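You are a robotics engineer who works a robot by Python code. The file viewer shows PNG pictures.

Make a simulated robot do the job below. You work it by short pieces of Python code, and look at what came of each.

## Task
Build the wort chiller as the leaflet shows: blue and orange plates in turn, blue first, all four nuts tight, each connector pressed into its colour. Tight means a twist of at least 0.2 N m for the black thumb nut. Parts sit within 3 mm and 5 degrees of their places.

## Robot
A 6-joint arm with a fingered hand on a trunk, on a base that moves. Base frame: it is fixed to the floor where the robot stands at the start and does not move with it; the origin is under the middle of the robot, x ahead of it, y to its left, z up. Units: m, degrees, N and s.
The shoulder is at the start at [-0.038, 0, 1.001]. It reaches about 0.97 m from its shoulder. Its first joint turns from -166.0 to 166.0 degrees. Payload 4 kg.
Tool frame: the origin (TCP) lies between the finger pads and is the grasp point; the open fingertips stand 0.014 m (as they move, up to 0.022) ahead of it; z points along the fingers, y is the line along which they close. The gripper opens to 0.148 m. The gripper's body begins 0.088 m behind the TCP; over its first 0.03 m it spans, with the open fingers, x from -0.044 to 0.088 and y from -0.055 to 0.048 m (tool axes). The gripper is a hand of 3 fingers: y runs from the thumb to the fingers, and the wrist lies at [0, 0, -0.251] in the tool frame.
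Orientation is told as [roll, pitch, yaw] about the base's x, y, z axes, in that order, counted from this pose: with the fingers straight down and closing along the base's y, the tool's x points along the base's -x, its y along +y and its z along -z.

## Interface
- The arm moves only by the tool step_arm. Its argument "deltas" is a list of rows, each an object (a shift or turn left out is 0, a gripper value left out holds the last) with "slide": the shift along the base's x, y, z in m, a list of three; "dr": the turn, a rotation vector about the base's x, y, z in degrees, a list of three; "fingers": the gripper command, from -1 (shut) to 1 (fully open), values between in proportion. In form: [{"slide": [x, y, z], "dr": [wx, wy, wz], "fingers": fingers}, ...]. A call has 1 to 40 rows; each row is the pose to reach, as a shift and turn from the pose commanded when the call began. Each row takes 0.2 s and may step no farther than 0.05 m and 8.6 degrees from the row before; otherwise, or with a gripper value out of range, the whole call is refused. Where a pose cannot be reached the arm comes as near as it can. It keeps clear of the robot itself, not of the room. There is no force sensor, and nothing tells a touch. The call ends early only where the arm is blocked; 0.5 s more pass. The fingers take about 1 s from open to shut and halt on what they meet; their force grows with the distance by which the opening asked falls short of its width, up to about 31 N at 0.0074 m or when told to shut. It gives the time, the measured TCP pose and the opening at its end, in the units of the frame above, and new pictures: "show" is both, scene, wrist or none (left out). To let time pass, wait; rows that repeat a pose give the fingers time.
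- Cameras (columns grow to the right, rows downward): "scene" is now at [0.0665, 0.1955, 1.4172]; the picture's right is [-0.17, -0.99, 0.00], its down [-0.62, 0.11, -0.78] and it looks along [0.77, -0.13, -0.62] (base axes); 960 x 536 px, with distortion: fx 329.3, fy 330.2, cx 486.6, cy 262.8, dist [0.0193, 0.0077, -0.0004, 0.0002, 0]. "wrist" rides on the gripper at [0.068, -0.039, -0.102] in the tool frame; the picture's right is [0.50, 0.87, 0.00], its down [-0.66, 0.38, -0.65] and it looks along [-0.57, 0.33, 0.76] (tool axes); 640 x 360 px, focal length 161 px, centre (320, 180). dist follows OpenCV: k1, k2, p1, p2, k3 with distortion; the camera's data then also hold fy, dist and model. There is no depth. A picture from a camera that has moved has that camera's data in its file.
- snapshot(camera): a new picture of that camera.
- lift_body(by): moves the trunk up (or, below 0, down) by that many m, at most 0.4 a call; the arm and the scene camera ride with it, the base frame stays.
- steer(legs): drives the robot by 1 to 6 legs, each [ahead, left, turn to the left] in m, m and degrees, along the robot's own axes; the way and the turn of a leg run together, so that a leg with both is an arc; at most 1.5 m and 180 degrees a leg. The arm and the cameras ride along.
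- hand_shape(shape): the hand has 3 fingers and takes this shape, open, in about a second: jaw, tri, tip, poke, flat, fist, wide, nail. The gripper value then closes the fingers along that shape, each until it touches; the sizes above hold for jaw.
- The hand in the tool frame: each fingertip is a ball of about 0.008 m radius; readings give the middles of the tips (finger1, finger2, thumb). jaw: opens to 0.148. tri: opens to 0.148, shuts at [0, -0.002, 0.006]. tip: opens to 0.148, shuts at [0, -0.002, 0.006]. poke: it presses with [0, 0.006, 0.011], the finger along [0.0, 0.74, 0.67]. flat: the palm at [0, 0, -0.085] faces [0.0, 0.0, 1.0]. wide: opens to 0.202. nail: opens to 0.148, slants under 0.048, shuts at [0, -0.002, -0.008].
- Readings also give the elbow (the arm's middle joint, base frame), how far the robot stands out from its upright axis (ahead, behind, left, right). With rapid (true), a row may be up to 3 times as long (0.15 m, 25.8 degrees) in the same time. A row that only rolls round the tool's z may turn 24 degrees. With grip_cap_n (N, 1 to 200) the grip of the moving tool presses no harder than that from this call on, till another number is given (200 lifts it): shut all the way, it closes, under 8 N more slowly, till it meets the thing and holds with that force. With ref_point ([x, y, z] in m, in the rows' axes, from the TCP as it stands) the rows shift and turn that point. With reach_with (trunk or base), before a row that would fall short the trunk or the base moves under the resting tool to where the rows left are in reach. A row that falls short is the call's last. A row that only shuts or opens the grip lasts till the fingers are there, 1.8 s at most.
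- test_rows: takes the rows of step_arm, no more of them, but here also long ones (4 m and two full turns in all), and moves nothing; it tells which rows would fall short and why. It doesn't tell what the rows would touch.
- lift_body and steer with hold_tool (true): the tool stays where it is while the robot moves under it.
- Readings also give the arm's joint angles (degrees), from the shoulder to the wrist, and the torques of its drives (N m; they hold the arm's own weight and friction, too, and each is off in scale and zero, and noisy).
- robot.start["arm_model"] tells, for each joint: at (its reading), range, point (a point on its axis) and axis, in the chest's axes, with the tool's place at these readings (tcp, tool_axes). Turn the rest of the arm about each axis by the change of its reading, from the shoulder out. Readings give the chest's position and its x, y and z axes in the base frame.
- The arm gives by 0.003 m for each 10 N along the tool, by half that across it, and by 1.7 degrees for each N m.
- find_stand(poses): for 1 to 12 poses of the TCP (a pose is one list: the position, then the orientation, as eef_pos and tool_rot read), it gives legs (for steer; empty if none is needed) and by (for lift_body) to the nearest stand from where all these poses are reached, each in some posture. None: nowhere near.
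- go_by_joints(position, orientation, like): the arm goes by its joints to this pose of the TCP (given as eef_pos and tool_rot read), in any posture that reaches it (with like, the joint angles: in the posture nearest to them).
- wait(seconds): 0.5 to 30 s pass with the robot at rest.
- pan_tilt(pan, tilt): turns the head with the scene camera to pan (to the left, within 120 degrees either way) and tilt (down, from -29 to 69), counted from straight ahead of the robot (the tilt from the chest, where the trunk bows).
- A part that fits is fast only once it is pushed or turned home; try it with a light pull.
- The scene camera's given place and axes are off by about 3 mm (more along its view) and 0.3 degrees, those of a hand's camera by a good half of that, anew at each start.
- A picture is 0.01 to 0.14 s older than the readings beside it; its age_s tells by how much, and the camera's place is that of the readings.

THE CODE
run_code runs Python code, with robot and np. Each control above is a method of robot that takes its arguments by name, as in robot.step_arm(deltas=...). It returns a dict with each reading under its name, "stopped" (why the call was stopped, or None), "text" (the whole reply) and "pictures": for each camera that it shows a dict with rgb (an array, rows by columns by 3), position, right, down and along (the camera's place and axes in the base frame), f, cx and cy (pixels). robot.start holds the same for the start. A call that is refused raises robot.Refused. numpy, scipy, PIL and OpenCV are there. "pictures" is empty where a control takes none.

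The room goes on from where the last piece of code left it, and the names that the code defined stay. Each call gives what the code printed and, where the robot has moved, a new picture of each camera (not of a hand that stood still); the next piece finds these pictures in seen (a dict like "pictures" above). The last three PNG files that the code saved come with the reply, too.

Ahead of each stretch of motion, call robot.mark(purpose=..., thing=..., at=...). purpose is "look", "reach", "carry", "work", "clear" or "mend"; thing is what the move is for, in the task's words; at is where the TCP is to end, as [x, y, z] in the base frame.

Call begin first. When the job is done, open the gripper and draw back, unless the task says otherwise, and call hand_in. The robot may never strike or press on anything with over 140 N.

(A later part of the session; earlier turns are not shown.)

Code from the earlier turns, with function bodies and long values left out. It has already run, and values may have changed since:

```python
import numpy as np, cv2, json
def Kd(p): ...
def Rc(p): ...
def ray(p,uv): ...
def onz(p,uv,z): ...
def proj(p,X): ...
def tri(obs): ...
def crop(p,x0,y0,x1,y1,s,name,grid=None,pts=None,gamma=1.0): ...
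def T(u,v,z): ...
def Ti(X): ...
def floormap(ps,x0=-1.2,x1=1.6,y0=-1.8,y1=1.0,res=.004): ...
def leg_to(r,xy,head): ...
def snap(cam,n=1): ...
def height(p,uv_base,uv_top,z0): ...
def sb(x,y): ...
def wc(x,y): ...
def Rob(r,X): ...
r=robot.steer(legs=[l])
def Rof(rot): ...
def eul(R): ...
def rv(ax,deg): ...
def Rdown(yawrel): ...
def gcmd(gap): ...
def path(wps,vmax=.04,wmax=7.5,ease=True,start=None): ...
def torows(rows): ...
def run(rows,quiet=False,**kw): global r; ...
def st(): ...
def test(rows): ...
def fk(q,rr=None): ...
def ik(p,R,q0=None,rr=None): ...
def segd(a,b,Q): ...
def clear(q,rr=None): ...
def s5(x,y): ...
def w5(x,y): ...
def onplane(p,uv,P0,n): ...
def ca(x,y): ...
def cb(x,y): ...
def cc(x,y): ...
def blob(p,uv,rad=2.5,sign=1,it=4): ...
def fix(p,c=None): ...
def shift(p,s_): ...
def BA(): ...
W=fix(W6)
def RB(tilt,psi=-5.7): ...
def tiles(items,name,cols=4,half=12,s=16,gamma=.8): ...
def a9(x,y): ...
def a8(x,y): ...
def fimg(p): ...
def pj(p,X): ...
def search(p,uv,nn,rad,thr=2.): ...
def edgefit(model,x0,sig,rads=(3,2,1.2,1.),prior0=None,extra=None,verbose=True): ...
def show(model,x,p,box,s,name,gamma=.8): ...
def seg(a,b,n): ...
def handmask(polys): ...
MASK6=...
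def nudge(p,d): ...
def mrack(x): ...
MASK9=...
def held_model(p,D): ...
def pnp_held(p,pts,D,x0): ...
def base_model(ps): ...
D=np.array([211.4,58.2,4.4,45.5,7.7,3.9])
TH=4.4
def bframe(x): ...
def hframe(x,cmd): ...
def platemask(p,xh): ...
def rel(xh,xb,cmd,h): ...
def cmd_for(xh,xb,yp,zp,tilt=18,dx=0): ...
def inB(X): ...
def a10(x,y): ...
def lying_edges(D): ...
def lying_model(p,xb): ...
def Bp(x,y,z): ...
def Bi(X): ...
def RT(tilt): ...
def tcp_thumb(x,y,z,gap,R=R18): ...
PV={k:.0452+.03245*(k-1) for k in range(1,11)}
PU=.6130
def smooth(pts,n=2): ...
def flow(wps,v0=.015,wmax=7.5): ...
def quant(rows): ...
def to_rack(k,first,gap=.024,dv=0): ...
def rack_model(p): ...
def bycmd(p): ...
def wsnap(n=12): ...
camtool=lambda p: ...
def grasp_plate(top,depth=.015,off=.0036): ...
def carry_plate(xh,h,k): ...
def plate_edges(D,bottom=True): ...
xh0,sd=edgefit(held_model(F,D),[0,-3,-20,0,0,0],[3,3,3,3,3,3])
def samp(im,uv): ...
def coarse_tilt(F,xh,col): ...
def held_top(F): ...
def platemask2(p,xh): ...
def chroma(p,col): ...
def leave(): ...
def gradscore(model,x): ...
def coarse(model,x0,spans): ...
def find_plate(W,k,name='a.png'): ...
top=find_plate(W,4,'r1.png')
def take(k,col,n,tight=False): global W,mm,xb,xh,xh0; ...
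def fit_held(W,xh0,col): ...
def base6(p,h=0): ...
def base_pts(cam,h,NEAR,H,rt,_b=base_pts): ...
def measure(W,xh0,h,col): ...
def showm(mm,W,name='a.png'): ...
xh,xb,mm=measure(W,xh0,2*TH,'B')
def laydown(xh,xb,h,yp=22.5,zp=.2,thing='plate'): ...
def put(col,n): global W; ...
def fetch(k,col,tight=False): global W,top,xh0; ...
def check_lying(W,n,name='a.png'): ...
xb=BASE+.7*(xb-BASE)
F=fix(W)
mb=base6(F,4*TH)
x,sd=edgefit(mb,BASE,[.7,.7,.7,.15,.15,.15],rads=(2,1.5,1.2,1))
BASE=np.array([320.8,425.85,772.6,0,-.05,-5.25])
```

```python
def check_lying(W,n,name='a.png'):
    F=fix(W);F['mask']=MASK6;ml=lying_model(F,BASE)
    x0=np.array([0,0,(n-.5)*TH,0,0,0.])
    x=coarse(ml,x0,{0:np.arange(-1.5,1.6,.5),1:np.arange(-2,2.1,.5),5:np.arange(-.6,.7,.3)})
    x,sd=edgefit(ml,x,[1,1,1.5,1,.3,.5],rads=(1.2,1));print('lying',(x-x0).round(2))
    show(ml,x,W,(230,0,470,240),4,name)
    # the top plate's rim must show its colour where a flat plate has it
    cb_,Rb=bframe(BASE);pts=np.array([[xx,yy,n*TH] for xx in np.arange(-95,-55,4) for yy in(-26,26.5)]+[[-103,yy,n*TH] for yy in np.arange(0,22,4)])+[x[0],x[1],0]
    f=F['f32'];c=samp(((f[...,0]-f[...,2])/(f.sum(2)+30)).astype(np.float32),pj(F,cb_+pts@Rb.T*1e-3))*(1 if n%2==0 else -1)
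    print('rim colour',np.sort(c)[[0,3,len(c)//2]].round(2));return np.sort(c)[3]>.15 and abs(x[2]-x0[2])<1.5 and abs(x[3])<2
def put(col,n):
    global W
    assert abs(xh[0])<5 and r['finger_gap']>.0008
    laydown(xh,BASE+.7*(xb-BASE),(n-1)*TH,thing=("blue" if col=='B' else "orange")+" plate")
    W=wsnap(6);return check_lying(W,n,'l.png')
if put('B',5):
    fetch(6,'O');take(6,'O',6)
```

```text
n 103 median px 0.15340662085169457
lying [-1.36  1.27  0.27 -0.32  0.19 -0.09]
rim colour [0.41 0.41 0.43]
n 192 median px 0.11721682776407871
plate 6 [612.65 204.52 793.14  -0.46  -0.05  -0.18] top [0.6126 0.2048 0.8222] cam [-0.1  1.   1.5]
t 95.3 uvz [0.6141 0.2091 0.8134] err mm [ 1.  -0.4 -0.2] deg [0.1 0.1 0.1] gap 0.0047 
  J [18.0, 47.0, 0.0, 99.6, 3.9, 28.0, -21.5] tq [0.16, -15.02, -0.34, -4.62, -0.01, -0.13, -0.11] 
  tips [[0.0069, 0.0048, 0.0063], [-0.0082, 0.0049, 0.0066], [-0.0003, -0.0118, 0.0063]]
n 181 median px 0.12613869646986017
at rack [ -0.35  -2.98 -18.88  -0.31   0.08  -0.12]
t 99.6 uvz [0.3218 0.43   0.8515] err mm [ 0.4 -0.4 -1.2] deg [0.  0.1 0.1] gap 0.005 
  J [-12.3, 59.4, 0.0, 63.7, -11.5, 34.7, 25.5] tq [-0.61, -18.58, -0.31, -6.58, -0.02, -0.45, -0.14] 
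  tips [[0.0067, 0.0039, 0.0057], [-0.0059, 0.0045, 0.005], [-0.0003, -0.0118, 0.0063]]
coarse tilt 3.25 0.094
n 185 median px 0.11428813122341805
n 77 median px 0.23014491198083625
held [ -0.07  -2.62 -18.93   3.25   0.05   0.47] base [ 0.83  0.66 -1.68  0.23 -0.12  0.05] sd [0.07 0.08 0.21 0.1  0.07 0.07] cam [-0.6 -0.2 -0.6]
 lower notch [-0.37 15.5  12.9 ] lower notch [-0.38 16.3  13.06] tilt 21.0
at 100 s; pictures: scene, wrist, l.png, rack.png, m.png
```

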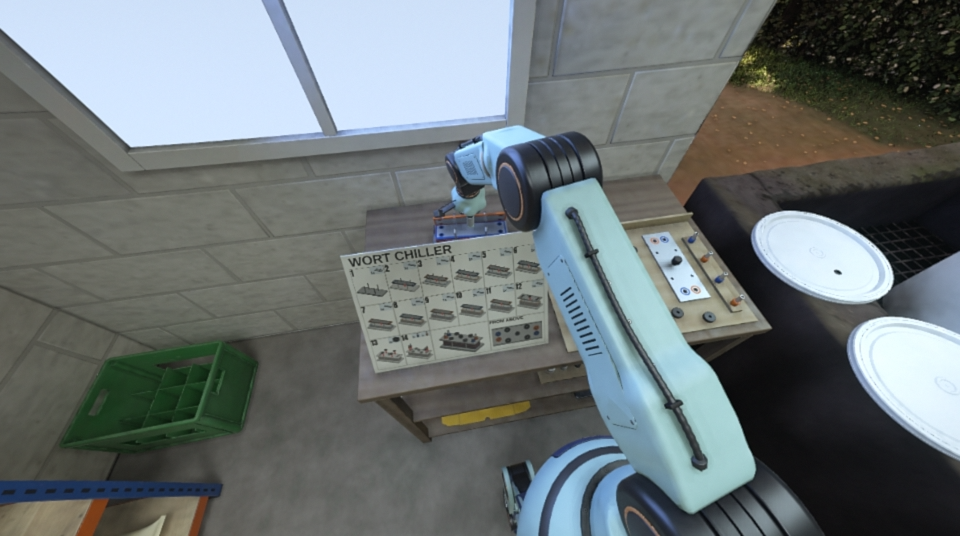

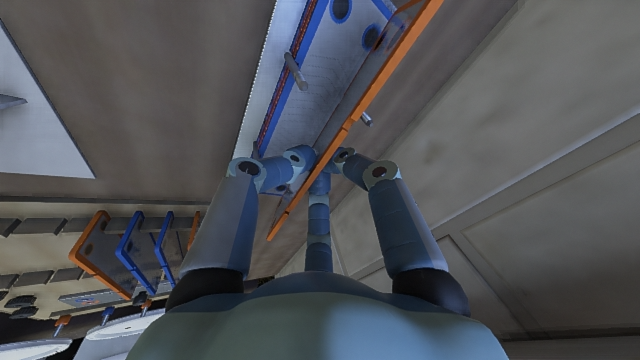

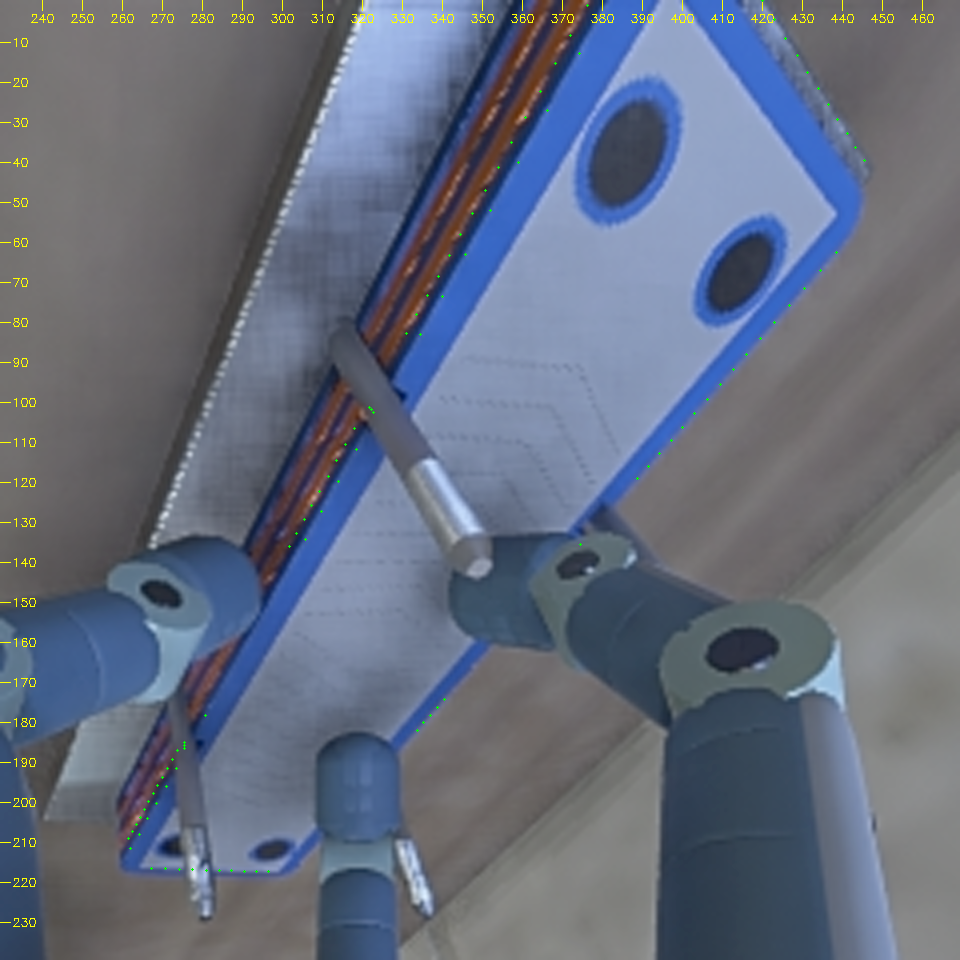

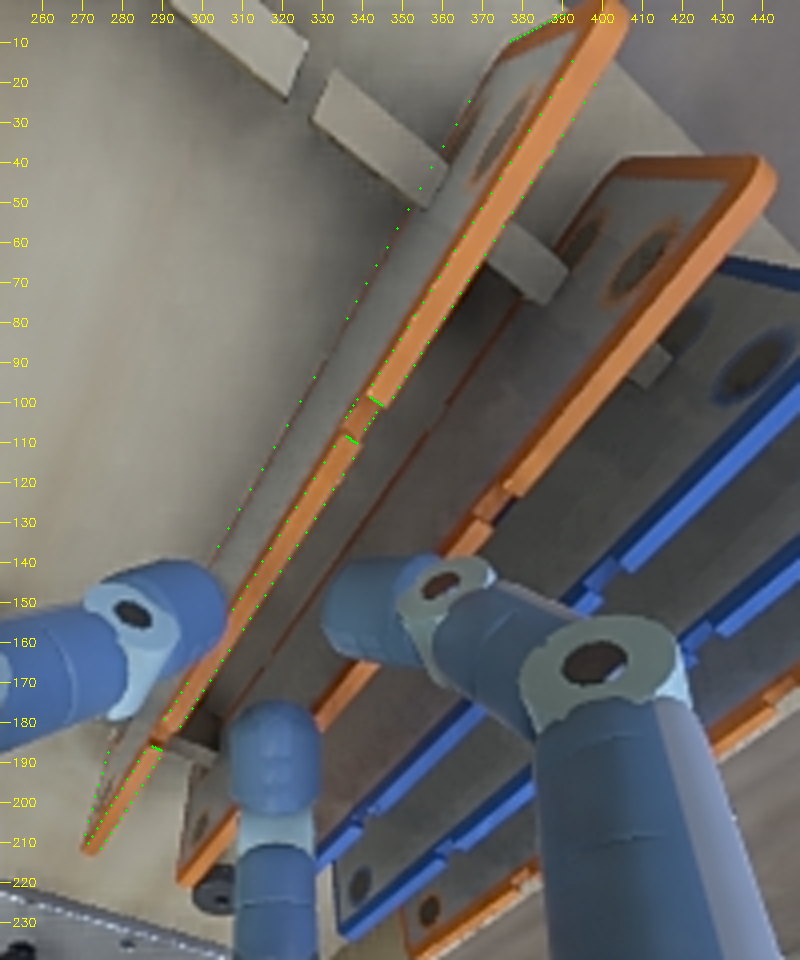

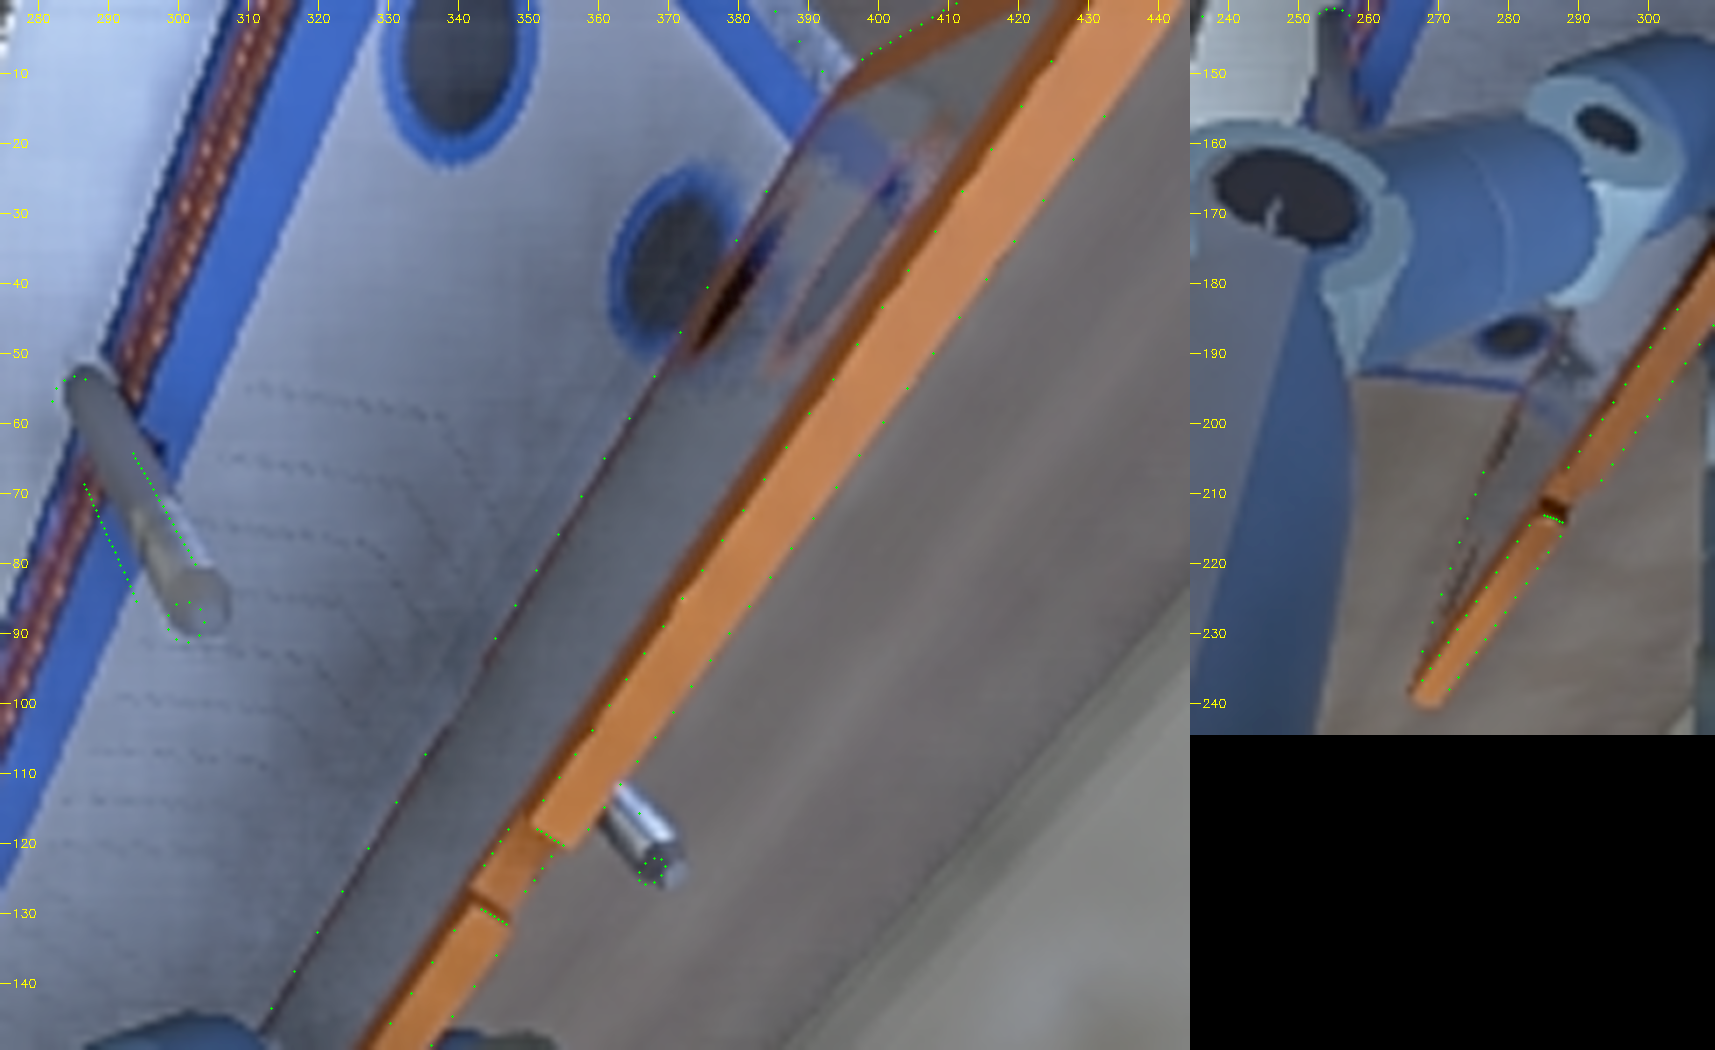

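```python
def measure(W,xh0,h,col):
    F,mh,xh=fit_held(W,xh0,col)
    B=dict(F);B['mask']=platemask2(F,xh);mb=base6(B,h)
    x0=coarse(mb,BASE,{0:np.arange(-2.5,2.6,.5),1:np.arange(-2,2.1,.5),2:np.arange(-1.5,1.6,.75)})
    xb,sb_=edgefit(mb,x0,[.8,.8,.8,.12,.12,.15],rads=(1.2,1,1),prior0=BASE)
    print('held',xh.round(2),'base',(x0-BASE)[:3],(xb-BASE).round(2),'cam',camtool(W))
    rel(xh,xb,W['cmd'],h)
    return xh,xb,(lambda x:mh(xh)+mb(xb))
xh,xb,mm=measure(W,xh0,5*TH,'O');showm(mm,W,'m.png')
```

```text
coarse tilt 3.25 0.094
n 185 median px 0.11428813122341805
n 93 median px 0.15737702500124823
held [ -0.07  -2.62 -18.93   3.25   0.05   0.47] base [-1.    1.    0.75] [-0.92  0.78  0.82 -0.13  0.12 -0.23] cam [-0.6 -0.2 -0.6]
 lower notch [ 1.17 15.11 10.31] lower notch [ 1.16 16.35 10.84] tilt 21.4
at 100 s; pictures: m.png
```

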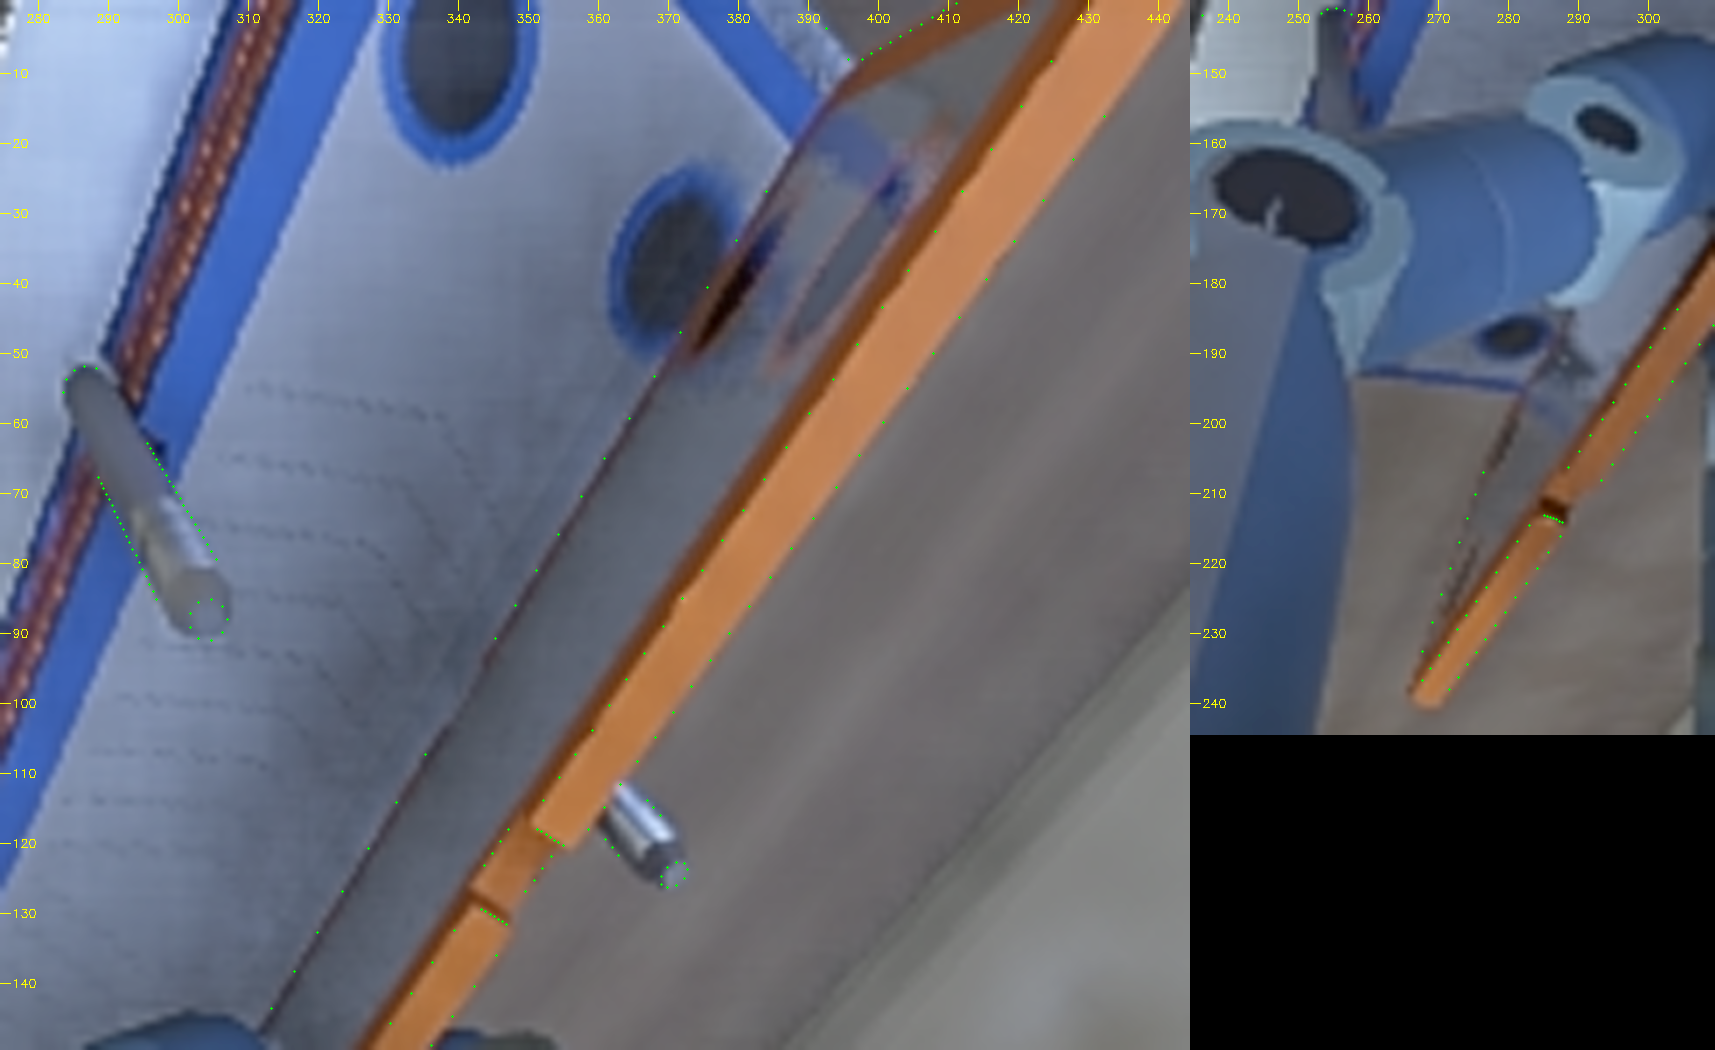

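```python
if put('O',6):
    fetch(8,'B',True);take(8,'B',7,True)
```

```text
n 102 median px 0.12196702986100537
lying [-1.17  1.25  0.05  0.71  0.24  0.06]
rim colour [0.31 0.32 0.35]
n 177 median px 0.1316514590182064
plate 8 [612.25 268.66 790.61   0.71  -0.07   0.08] top [0.6122 0.2683 0.8197] cam [0.2 2.  2.1]
Traceback (most recent call last):
  File "code53", line 3, in <module>
    fetch(8,'B',True);take(8,'B',7,True)
    ~~~~~^^^^^^^^^^^^
  File "code48", line 9, in fetch
    assert abs(top[1]-PV[k])<.0035 and abs(top[0]-PU)<.003 and abs(top[2]-.823)<.004
           ^^^^^^^^^^^^^^^^^^^^^^^^^^^^^^^^^^^^^^^^^^^^^^^^^^^^^^^^^^^^^^^^^^^^^^^^^
AssertionError
at 105 s; pictures: scene, wrist, l.png, rack.png
```

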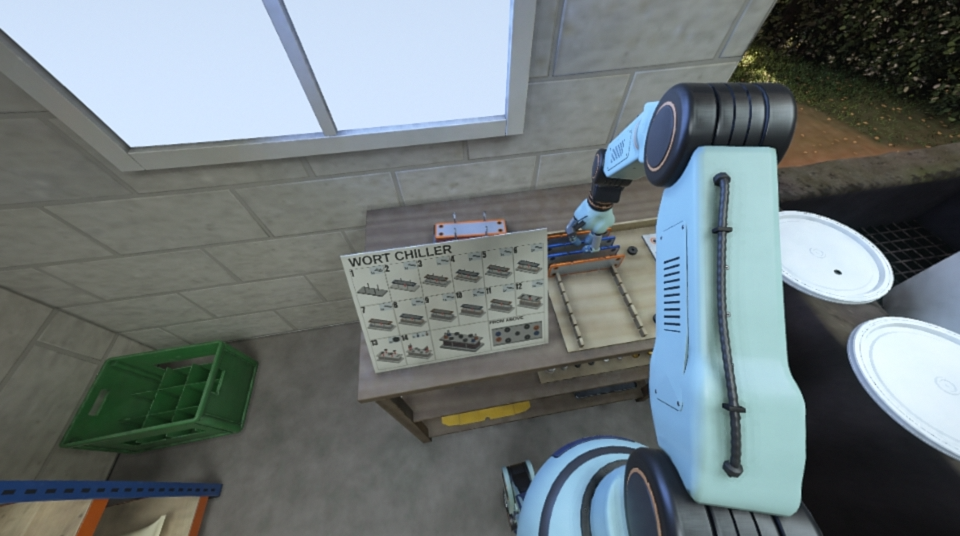

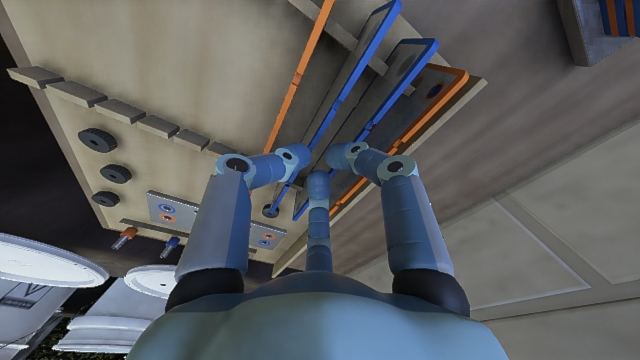

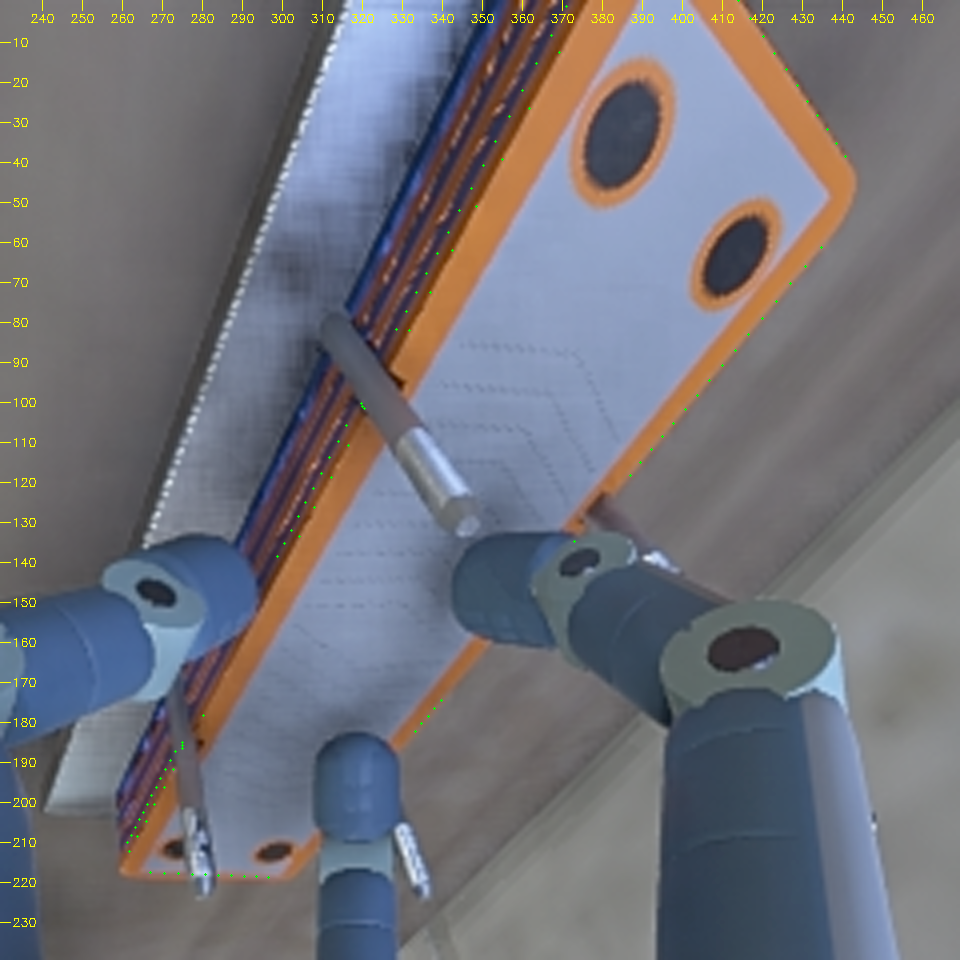

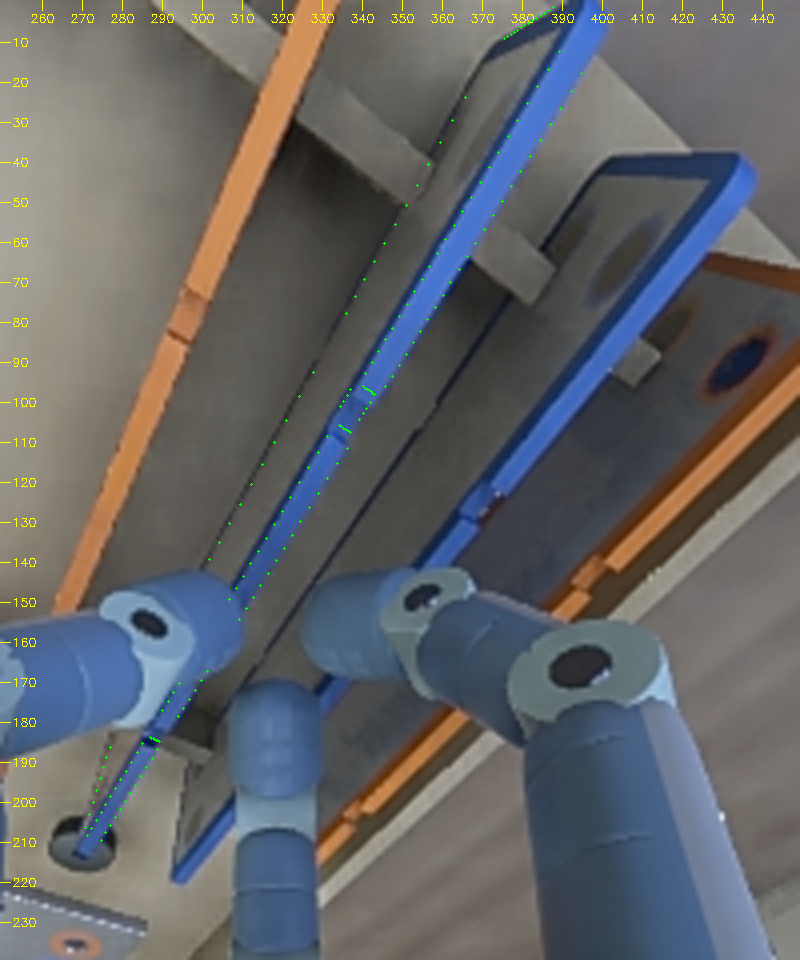

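```python
PV={k:.0455+.03185*(k-1) for k in range(1,11)}
top=find_plate(W,8,'rack.png');st()
assert abs(top[1]-PV[8])<.003
take(8,'B',7,True)
```

```text
n 185 median px 0.11766995500964345
plate 8 [614.07 267.54 792.27  -0.69   0.     0.08] top [0.6141 0.2679 0.8214] cam [0.2 2.  2.1]
t 105.2 uvz [0.613  0.2797 0.8471] err mm [0.  3.1 1.1] deg [ 0.1 -0.1 -0.2] gap 0.02 
  J [15.8, 49.5, 0.0, 84.6, 2.3, 40.3, -17.5] tq [0.24, -15.85, -0.32, -5.64, 0.06, -0.03, -0.16] 
  tips [[0.0132, 0.0083, 0.0043], [-0.0125, 0.0077, 0.0047], [0.0003, -0.0154, 0.0049]]
t 107.2 uvz [0.6141 0.2735 0.8176] err mm [0.2 1.1 0.4] deg [ 0.1 -0.  -0.2] gap 0.0021 
  J [16.0, 52.3, 0.0, 85.0, 2.6, 37.2, -17.9] tq [0.03, -16.28, -0.38, -5.32, -0.01, -0.15, -0.09] 
  tips [[0.006, 0.0052, 0.0061], [-0.0076, 0.0054, 0.0063], [0.0006, -0.0107, 0.0073]]
n 188 median px 0.11287790198741682
at rack [  0.5   -2.64 -23.17   0.19   0.11   0.05]
t 111.3 uvz [0.3184 0.4298 0.8612] err mm [-2.1  0.5  0. ] deg [-0.1  0.  -0.2] gap 0.0017 
  J [-12.7, 58.5, 0.0, 63.9, -11.6, 35.6, 26.2] tq [-0.89, -18.78, -0.33, -6.54, -0.15, -0.44, -0.04] 
  tips [[0.006, 0.0052, 0.0061], [-0.0059, 0.0053, 0.0062], [0.0006, -0.0107, 0.0073]]
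coarse tilt 3.25 0.063
n 183 median px 0.12346946915987692
n 89 median px 0.19490182985859783
held [ -0.38  -2.05 -22.5    3.01   1.56   0.36] base [1.5 0.  0. ] [ 1.3   0.22 -0.31 -0.09  0.09  0.04] cam [-2.2  0.9 -0. ]
 lower notch [-2.93 15.72 13.45] lower notch [-2.96 16.89 11.57] tilt 21.1
at 111 s; pictures: scene, wrist, rack.png, m.png
```

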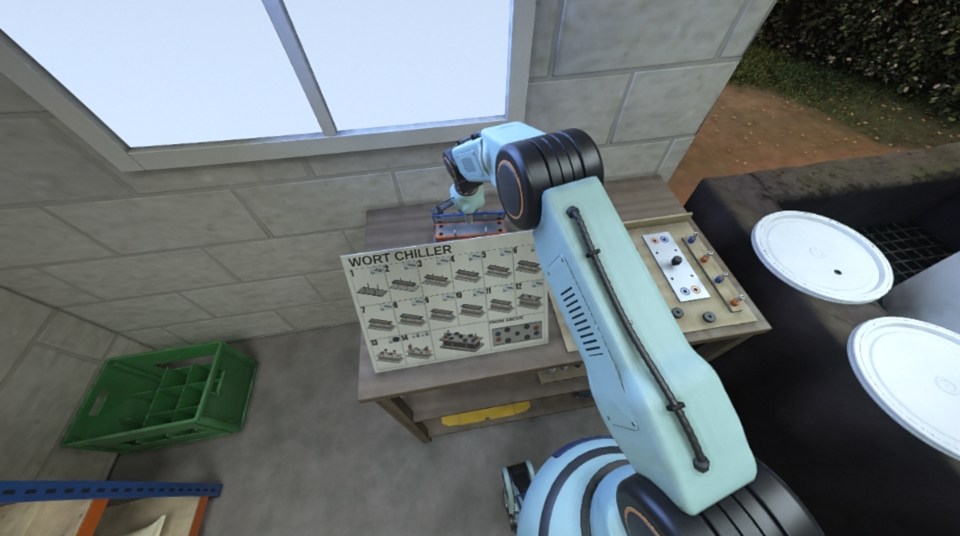

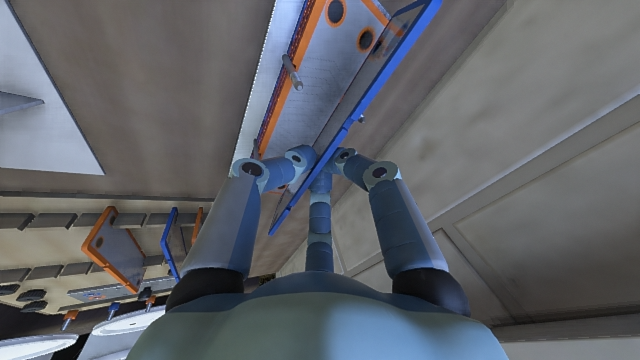

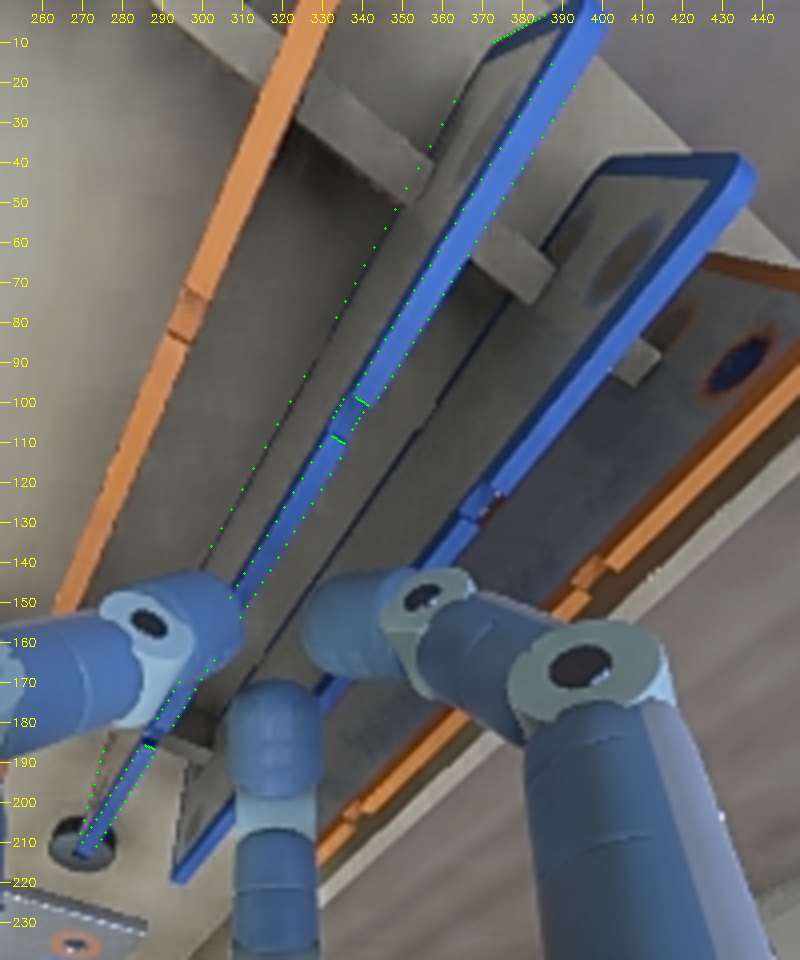

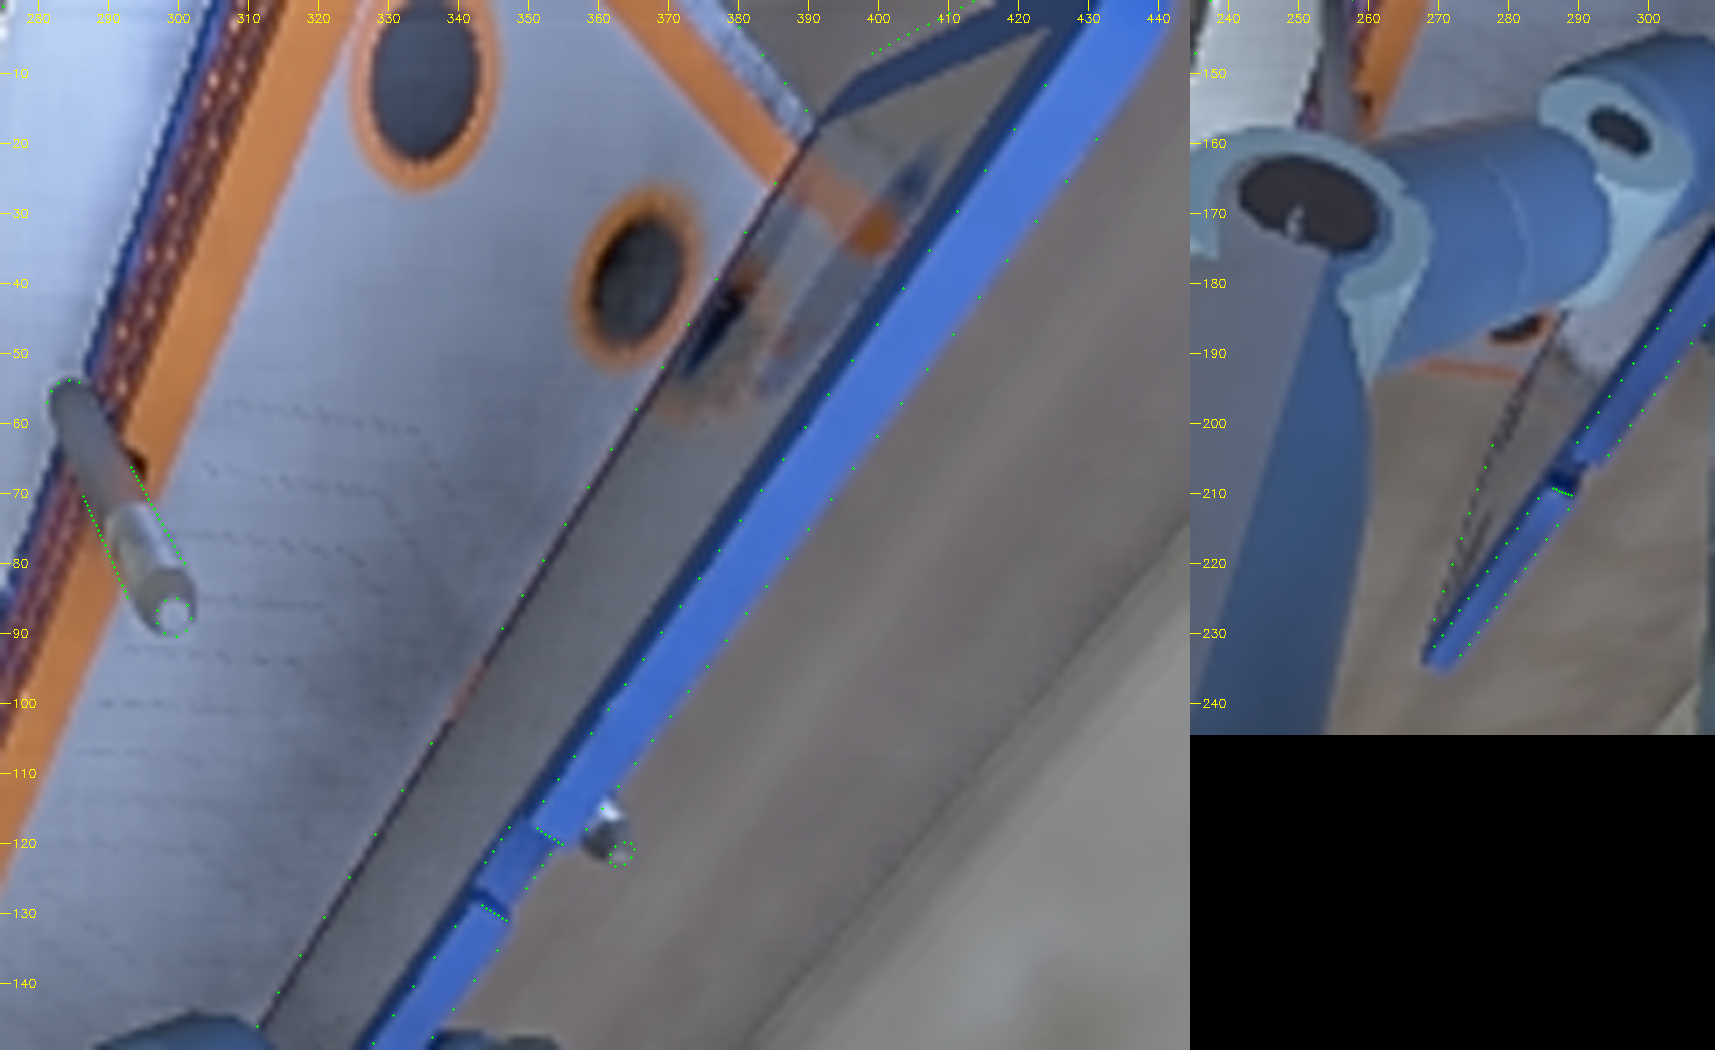

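```python
def fit_held(W,xh0,col):
    F=fix(W);F['mask']=MASK9;mt=held_top(F)
    x=coarse(mt,xh0,{0:np.arange(-1.5,1.6,.75),1:np.arange(-3,3.1,.5),2:np.arange(-2,2.1,1),5:np.arange(-2,2.1,1)})
    x,_=edgefit(mt,x,[2,2,2,1,2,2],rads=(2,1.2),verbose=False)
    x=coarse_tilt(F,x,col)
    mh=held_model(F,D);res=[]
    for d in (-1.2,-.6,0,.6,1.2):
        y=x.copy();y[4]+=d;y[0]-=np.radians(d)*29;y[2]-=np.radians(d)*46;y[5]-=.3*d*0
        y,sd=edgefit(mh,y,[2,2,2,1,2,2],rads=(2.4,1.5,1,1),verbose=False);res.append((gradscore(mh,y),y))
    x=max(res,key=lambda z:z[0])[1];print([(round(float(s_),3),y[[0,4]].round(2).tolist()) for s_,y in res])
    return F,mh,x
xh,xb,mm=measure(W,xh0,6*TH,'B');showm(mm,W,'m.png')
```

```text
coarse tilt 3.25 0.063
[(6.185, [0.25, 0.95]), (6.185, [0.26, 0.98]), (6.179, [0.23, 0.98]), (5.927, [-0.38, 1.59]), (5.926, [-0.36, 1.59])]
n 89 median px 0.19490182985859783
held [  0.25  -1.85 -23.31   2.84   0.95   0.16] base [1.5 0.  0. ] [ 1.3   0.22 -0.31 -0.09  0.09  0.04] cam [-2.2  0.9 -0. ]
 lower notch [-2.   16.39 12.3 ] lower notch [-2.   16.93 11.25] tilt 21.0
at 111 s; pictures: m.png
```

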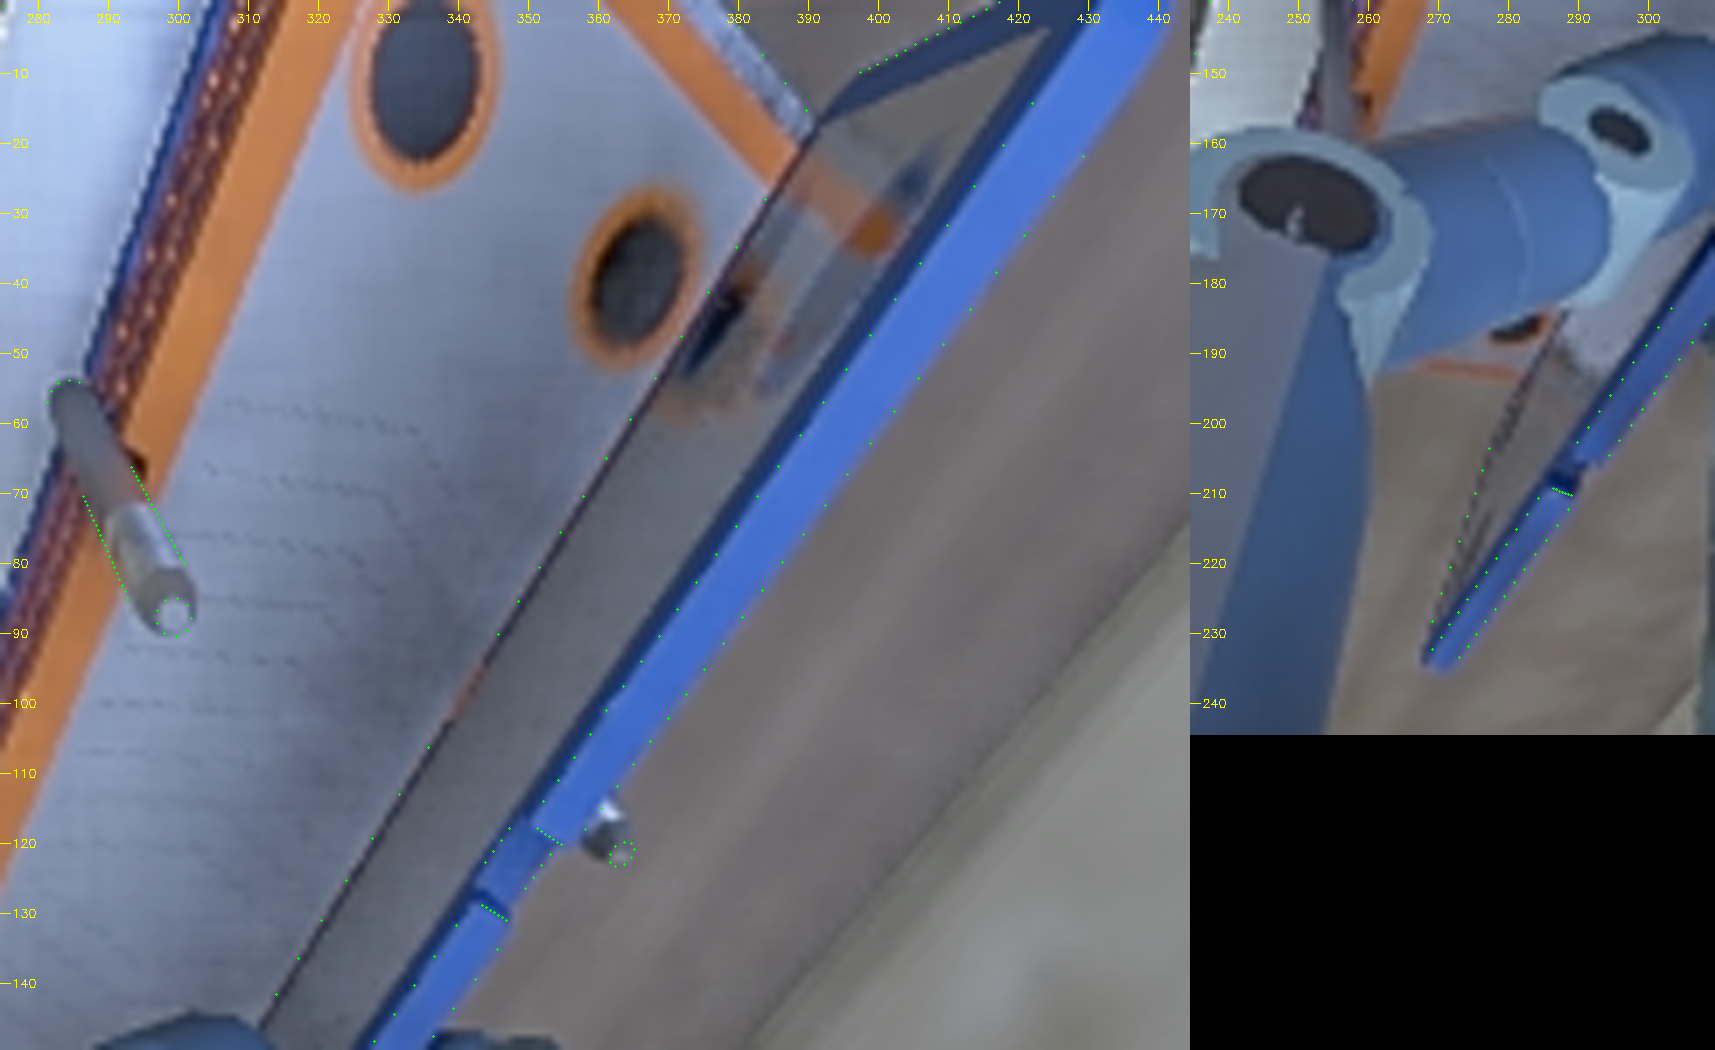

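```python
if put('B',7):
    fetch(7,'O');take(7,'O',8)
```

```text
n 103 median px 0.13417292302485467
lying [-0.05  1.18 -0.09 -0.19  0.24  0.33]
rim colour [0.41 0.42 0.43]
n 195 median px 0.10862290502906757
plate 7 [613.99 237.7  795.33  -0.52  -0.12   0.02] top [0.6139 0.238  0.8244] cam [ 0.5  1.  -1.2]
t 118.9 uvz [0.613  0.2409 0.8127] err mm [-0.8  0.2 -2. ] deg [ 0.3  0.2 -0.1] gap 0.0038 
  J [17.0, 49.7, 0.0, 92.6, 3.7, 32.2, -20.1] tq [0.18, -15.37, -0.3, -4.75, -0.04, -0.08, -0.09] 
  tips [[0.0064, 0.0052, 0.0073], [-0.0084, 0.0053, 0.0066], [-0.0002, -0.0124, 0.0073]]
n 182 median px 0.11414566913753973
at rack [ -0.22  -2.88 -18.82   0.21  -0.22   0.04]
t 122.8 uvz [0.3214 0.4309 0.8598] err mm [ 0.   0.4 -1.6] deg [0.2 0.  0.1] gap 0.0026 
  J [-12.3, 58.5, 0.0, 64.1, -10.9, 35.0, 25.1] tq [-0.63, -18.21, -0.29, -7.02, 0.0, -0.38, -0.14] 
  tips [[0.007, 0.0049, 0.0051], [-0.0069, 0.0047, 0.0049], [0.0003, -0.0103, 0.007]]
coarse tilt 1.0 0.084
[(6.172, [-0.41, 0.82]), (6.174, [-0.42, 0.83]), (6.168, [-0.41, 0.81]), (6.173, [-0.41, 0.82]), (6.133, [-0.48, 1.84])]
n 74 median px 0.1317561716068821
held [ -0.42  -2.08 -18.74   3.14   0.83   0.48] base [ 0.    0.5  -0.75] [-0.04  0.17  0.24 -0.07  0.02 -0.15] cam [ 0.1  1.  -0.5]
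 lower notch [-0.72 15.97 12.07] lower notch [-0.74 17.42 10.75] tilt 21.2
at 123 s; pictures: scene, wrist, l.png, rack.png, m.png
```

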